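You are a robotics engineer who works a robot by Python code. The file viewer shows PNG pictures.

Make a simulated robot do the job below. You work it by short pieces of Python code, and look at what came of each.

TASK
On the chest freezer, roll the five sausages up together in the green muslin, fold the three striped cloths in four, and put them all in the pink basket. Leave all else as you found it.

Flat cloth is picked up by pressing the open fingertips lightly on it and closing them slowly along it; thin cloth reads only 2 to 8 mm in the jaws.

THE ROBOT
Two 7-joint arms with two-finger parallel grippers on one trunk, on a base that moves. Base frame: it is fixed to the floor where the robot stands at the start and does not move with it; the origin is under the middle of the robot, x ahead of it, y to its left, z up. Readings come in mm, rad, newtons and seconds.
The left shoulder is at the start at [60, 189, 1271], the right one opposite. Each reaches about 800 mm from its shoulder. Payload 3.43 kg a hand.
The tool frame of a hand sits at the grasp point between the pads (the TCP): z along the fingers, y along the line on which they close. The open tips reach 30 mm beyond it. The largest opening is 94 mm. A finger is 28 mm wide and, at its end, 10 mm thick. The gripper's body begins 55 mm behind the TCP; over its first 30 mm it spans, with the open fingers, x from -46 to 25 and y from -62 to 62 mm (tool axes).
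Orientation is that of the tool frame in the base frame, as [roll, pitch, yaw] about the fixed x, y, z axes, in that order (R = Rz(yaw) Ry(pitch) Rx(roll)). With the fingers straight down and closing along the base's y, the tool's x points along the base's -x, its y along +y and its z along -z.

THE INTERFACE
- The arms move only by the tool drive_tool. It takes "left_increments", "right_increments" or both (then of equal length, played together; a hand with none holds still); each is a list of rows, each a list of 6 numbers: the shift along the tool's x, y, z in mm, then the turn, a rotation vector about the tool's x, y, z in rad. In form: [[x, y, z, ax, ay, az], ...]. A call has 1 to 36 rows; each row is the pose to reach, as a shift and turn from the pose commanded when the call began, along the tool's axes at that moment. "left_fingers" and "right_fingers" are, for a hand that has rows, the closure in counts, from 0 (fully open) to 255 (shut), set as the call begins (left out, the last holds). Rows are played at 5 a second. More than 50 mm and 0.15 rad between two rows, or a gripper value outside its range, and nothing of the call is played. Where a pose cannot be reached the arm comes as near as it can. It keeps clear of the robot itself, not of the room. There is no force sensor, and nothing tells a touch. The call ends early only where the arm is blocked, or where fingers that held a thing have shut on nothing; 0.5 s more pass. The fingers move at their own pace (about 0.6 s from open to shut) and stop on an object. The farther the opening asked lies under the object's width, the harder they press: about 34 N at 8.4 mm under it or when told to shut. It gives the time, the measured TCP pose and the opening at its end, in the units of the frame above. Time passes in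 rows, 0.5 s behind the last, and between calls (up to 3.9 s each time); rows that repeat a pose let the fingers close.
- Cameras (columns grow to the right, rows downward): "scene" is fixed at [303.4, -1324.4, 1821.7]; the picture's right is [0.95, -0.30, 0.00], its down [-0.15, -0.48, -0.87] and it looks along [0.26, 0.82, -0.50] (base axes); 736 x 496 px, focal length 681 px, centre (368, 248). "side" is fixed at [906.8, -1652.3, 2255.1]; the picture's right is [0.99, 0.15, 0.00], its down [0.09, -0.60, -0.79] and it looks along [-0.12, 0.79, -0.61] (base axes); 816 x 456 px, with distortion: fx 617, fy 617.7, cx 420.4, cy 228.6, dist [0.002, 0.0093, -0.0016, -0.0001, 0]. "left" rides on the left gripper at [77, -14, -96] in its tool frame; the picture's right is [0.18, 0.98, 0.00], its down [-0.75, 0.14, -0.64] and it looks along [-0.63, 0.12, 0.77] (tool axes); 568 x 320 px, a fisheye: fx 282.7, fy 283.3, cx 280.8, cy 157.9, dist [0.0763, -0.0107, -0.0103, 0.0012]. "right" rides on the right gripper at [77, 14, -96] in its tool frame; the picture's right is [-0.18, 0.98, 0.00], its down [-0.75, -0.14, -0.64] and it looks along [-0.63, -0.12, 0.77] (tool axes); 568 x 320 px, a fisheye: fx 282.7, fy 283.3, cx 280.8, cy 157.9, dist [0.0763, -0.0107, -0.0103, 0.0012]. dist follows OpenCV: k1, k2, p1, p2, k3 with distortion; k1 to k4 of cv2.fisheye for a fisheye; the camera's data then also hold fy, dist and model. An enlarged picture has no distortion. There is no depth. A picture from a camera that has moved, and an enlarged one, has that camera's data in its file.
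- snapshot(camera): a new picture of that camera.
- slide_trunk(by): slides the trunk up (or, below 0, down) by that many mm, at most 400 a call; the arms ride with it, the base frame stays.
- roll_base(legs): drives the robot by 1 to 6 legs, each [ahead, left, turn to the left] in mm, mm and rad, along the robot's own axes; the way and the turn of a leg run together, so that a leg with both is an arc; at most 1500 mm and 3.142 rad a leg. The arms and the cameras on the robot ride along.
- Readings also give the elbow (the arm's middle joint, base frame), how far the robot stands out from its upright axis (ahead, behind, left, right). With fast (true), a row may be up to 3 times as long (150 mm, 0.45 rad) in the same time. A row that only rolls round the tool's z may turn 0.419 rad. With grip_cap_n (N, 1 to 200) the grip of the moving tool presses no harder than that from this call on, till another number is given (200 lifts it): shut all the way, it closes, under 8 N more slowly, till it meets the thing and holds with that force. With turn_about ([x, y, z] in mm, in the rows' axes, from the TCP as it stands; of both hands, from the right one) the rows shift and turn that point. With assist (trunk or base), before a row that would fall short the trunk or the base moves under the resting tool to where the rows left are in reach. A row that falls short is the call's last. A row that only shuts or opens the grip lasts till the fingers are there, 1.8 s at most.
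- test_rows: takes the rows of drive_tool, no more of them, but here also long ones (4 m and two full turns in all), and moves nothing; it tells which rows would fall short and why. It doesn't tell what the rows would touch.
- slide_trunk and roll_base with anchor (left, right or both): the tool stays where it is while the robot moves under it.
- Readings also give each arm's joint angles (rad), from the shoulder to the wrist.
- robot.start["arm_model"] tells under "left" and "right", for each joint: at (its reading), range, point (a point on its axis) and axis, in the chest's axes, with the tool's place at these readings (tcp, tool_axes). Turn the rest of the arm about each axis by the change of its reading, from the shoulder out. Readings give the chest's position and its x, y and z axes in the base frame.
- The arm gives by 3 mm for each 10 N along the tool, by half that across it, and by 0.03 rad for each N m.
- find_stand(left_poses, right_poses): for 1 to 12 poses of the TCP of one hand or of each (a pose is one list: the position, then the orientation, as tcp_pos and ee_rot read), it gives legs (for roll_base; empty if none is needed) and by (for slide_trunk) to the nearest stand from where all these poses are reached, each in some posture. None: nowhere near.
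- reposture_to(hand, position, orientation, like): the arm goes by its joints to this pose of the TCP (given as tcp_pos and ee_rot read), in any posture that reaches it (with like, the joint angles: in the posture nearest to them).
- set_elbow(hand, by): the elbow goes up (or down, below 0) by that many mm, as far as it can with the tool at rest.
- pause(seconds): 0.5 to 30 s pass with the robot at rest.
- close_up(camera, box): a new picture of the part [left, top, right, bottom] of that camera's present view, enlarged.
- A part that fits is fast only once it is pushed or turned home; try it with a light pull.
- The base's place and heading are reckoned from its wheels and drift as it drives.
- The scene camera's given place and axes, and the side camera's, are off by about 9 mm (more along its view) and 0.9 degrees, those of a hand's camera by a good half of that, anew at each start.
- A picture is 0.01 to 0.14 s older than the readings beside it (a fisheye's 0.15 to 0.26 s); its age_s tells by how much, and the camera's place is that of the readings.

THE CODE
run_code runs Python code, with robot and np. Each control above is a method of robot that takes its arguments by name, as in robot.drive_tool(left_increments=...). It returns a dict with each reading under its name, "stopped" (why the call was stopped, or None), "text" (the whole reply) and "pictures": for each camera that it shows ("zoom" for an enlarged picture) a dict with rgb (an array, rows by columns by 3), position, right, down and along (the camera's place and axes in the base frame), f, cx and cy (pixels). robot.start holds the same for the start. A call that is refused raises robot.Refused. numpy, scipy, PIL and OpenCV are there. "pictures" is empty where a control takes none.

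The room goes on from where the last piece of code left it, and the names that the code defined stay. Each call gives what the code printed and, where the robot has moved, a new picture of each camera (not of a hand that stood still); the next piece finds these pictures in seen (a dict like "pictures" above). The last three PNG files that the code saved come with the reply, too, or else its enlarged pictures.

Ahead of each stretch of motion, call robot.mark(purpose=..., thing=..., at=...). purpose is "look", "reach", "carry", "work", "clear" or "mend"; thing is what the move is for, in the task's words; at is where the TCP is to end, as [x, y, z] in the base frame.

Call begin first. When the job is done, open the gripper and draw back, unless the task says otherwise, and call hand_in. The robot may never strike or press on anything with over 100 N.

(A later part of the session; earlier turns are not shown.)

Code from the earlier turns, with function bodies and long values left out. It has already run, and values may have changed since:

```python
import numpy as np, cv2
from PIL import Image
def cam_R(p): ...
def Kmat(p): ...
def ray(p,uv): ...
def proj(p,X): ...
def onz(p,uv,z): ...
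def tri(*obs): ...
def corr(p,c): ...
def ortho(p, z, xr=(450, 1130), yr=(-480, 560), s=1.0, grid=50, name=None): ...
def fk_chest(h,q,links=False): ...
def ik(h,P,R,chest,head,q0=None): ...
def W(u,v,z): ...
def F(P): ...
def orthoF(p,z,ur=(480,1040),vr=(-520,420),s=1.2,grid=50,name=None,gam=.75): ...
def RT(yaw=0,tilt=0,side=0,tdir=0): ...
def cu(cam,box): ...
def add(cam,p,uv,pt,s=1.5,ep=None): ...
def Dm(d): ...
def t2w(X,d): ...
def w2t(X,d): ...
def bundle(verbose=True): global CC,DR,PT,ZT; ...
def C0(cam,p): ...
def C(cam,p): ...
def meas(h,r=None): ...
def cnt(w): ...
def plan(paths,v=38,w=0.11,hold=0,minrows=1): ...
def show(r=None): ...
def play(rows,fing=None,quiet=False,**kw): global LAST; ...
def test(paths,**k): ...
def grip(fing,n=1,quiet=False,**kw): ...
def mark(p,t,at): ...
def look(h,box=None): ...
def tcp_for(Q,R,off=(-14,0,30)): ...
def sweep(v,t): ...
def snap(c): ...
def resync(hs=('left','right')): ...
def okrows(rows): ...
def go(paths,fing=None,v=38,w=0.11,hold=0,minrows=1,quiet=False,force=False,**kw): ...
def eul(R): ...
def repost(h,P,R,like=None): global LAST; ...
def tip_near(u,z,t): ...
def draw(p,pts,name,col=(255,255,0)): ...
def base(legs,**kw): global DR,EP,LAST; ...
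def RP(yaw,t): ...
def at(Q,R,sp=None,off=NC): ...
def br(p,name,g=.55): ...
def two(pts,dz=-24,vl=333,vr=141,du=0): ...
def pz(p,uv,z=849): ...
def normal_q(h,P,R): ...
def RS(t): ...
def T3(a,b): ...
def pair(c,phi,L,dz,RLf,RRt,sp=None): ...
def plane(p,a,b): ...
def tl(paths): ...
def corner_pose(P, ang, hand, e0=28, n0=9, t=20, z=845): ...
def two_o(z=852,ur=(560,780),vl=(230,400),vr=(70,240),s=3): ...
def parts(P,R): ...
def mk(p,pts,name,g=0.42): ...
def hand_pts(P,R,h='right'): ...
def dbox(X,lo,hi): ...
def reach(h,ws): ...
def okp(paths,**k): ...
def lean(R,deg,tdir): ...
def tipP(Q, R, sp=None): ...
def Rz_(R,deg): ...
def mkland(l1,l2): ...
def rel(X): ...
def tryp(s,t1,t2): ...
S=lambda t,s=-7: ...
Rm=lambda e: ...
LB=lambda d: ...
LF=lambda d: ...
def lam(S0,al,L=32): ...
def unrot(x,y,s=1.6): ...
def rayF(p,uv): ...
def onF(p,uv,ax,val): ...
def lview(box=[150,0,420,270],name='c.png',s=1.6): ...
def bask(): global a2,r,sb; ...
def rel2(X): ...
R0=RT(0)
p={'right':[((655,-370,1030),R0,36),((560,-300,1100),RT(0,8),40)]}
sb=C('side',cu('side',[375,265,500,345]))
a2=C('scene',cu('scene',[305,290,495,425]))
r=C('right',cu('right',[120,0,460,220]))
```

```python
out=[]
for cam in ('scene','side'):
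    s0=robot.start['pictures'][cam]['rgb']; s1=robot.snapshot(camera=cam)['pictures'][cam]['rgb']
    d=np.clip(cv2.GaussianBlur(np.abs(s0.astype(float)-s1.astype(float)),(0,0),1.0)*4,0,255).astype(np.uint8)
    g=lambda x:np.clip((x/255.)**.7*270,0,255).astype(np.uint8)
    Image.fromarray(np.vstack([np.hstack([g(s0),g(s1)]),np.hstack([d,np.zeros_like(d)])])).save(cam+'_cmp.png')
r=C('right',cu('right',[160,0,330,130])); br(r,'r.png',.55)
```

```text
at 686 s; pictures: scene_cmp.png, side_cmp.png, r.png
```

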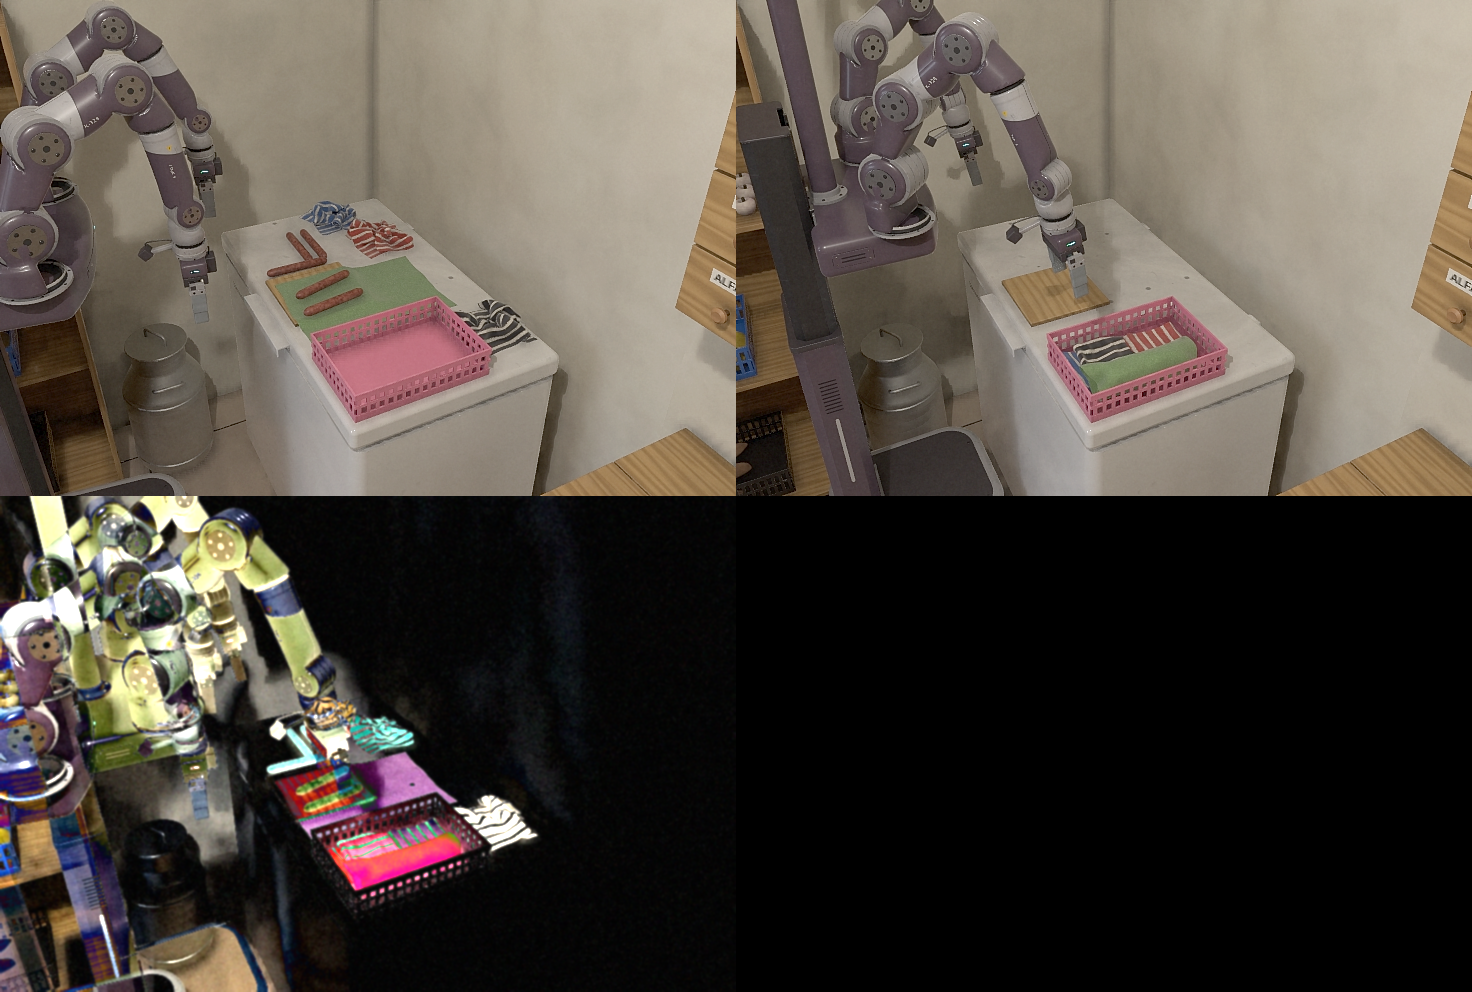

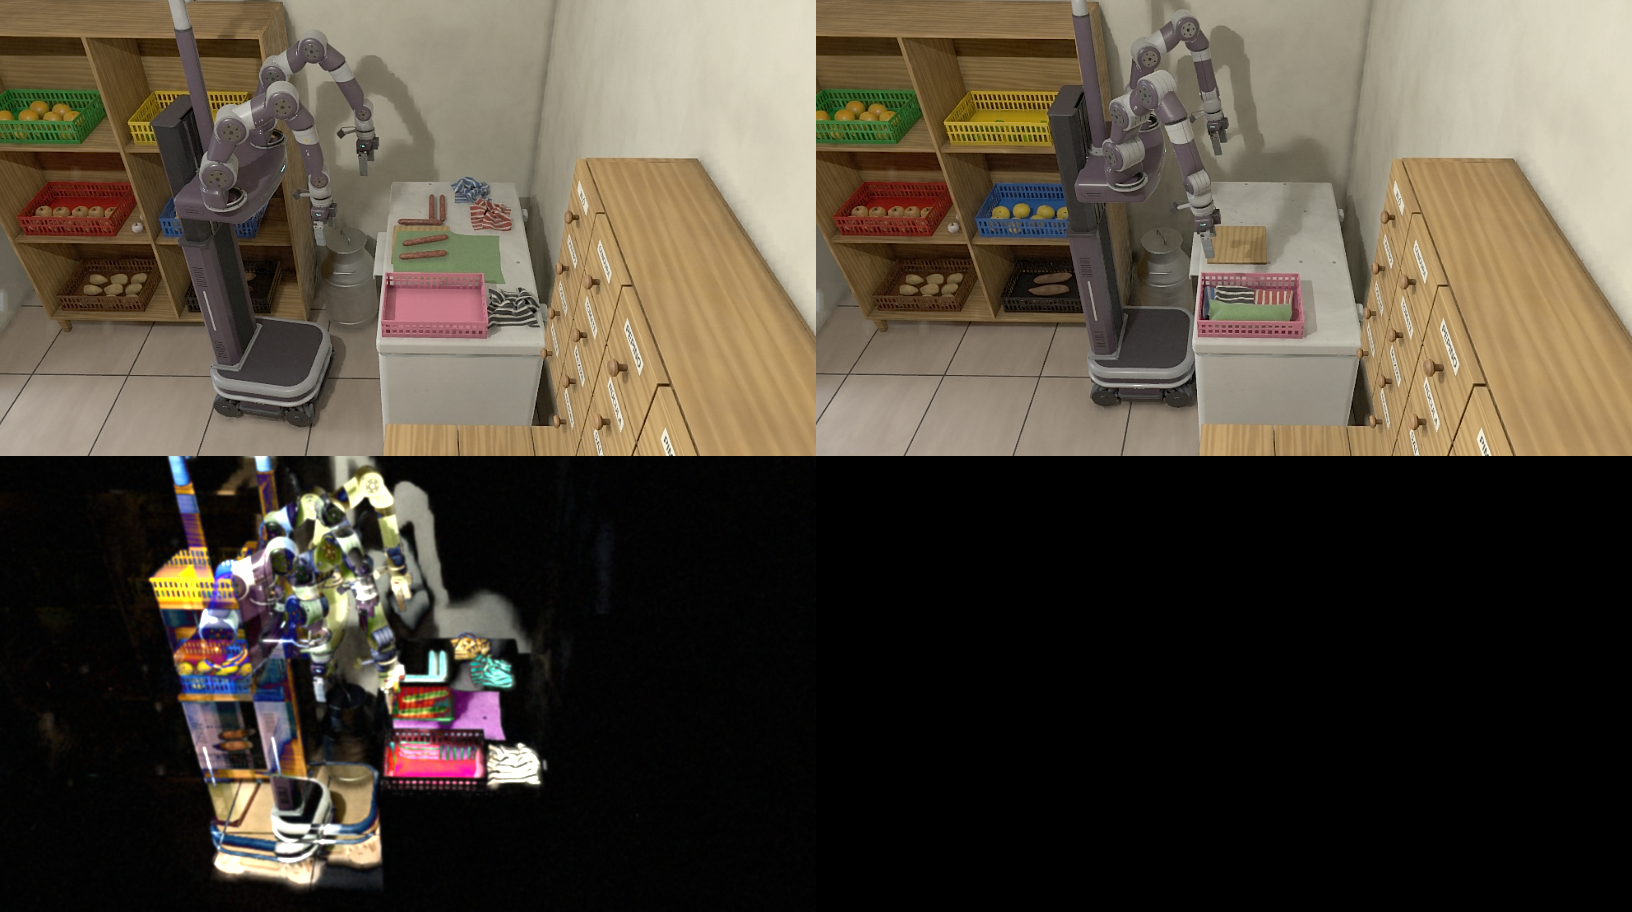

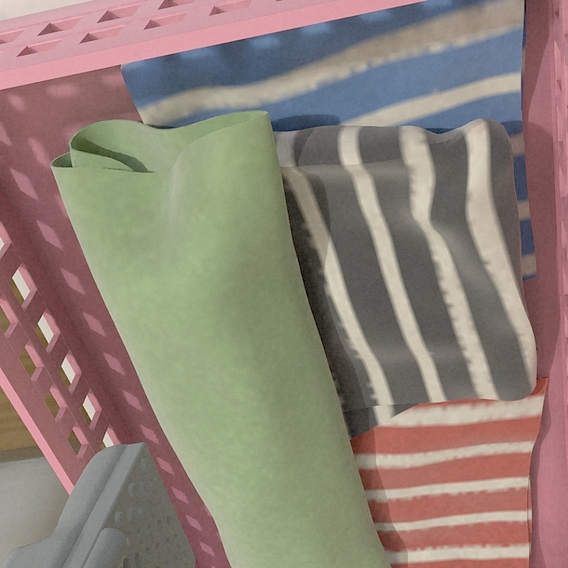

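Request:
hand_in()

```text
Handed in.
```

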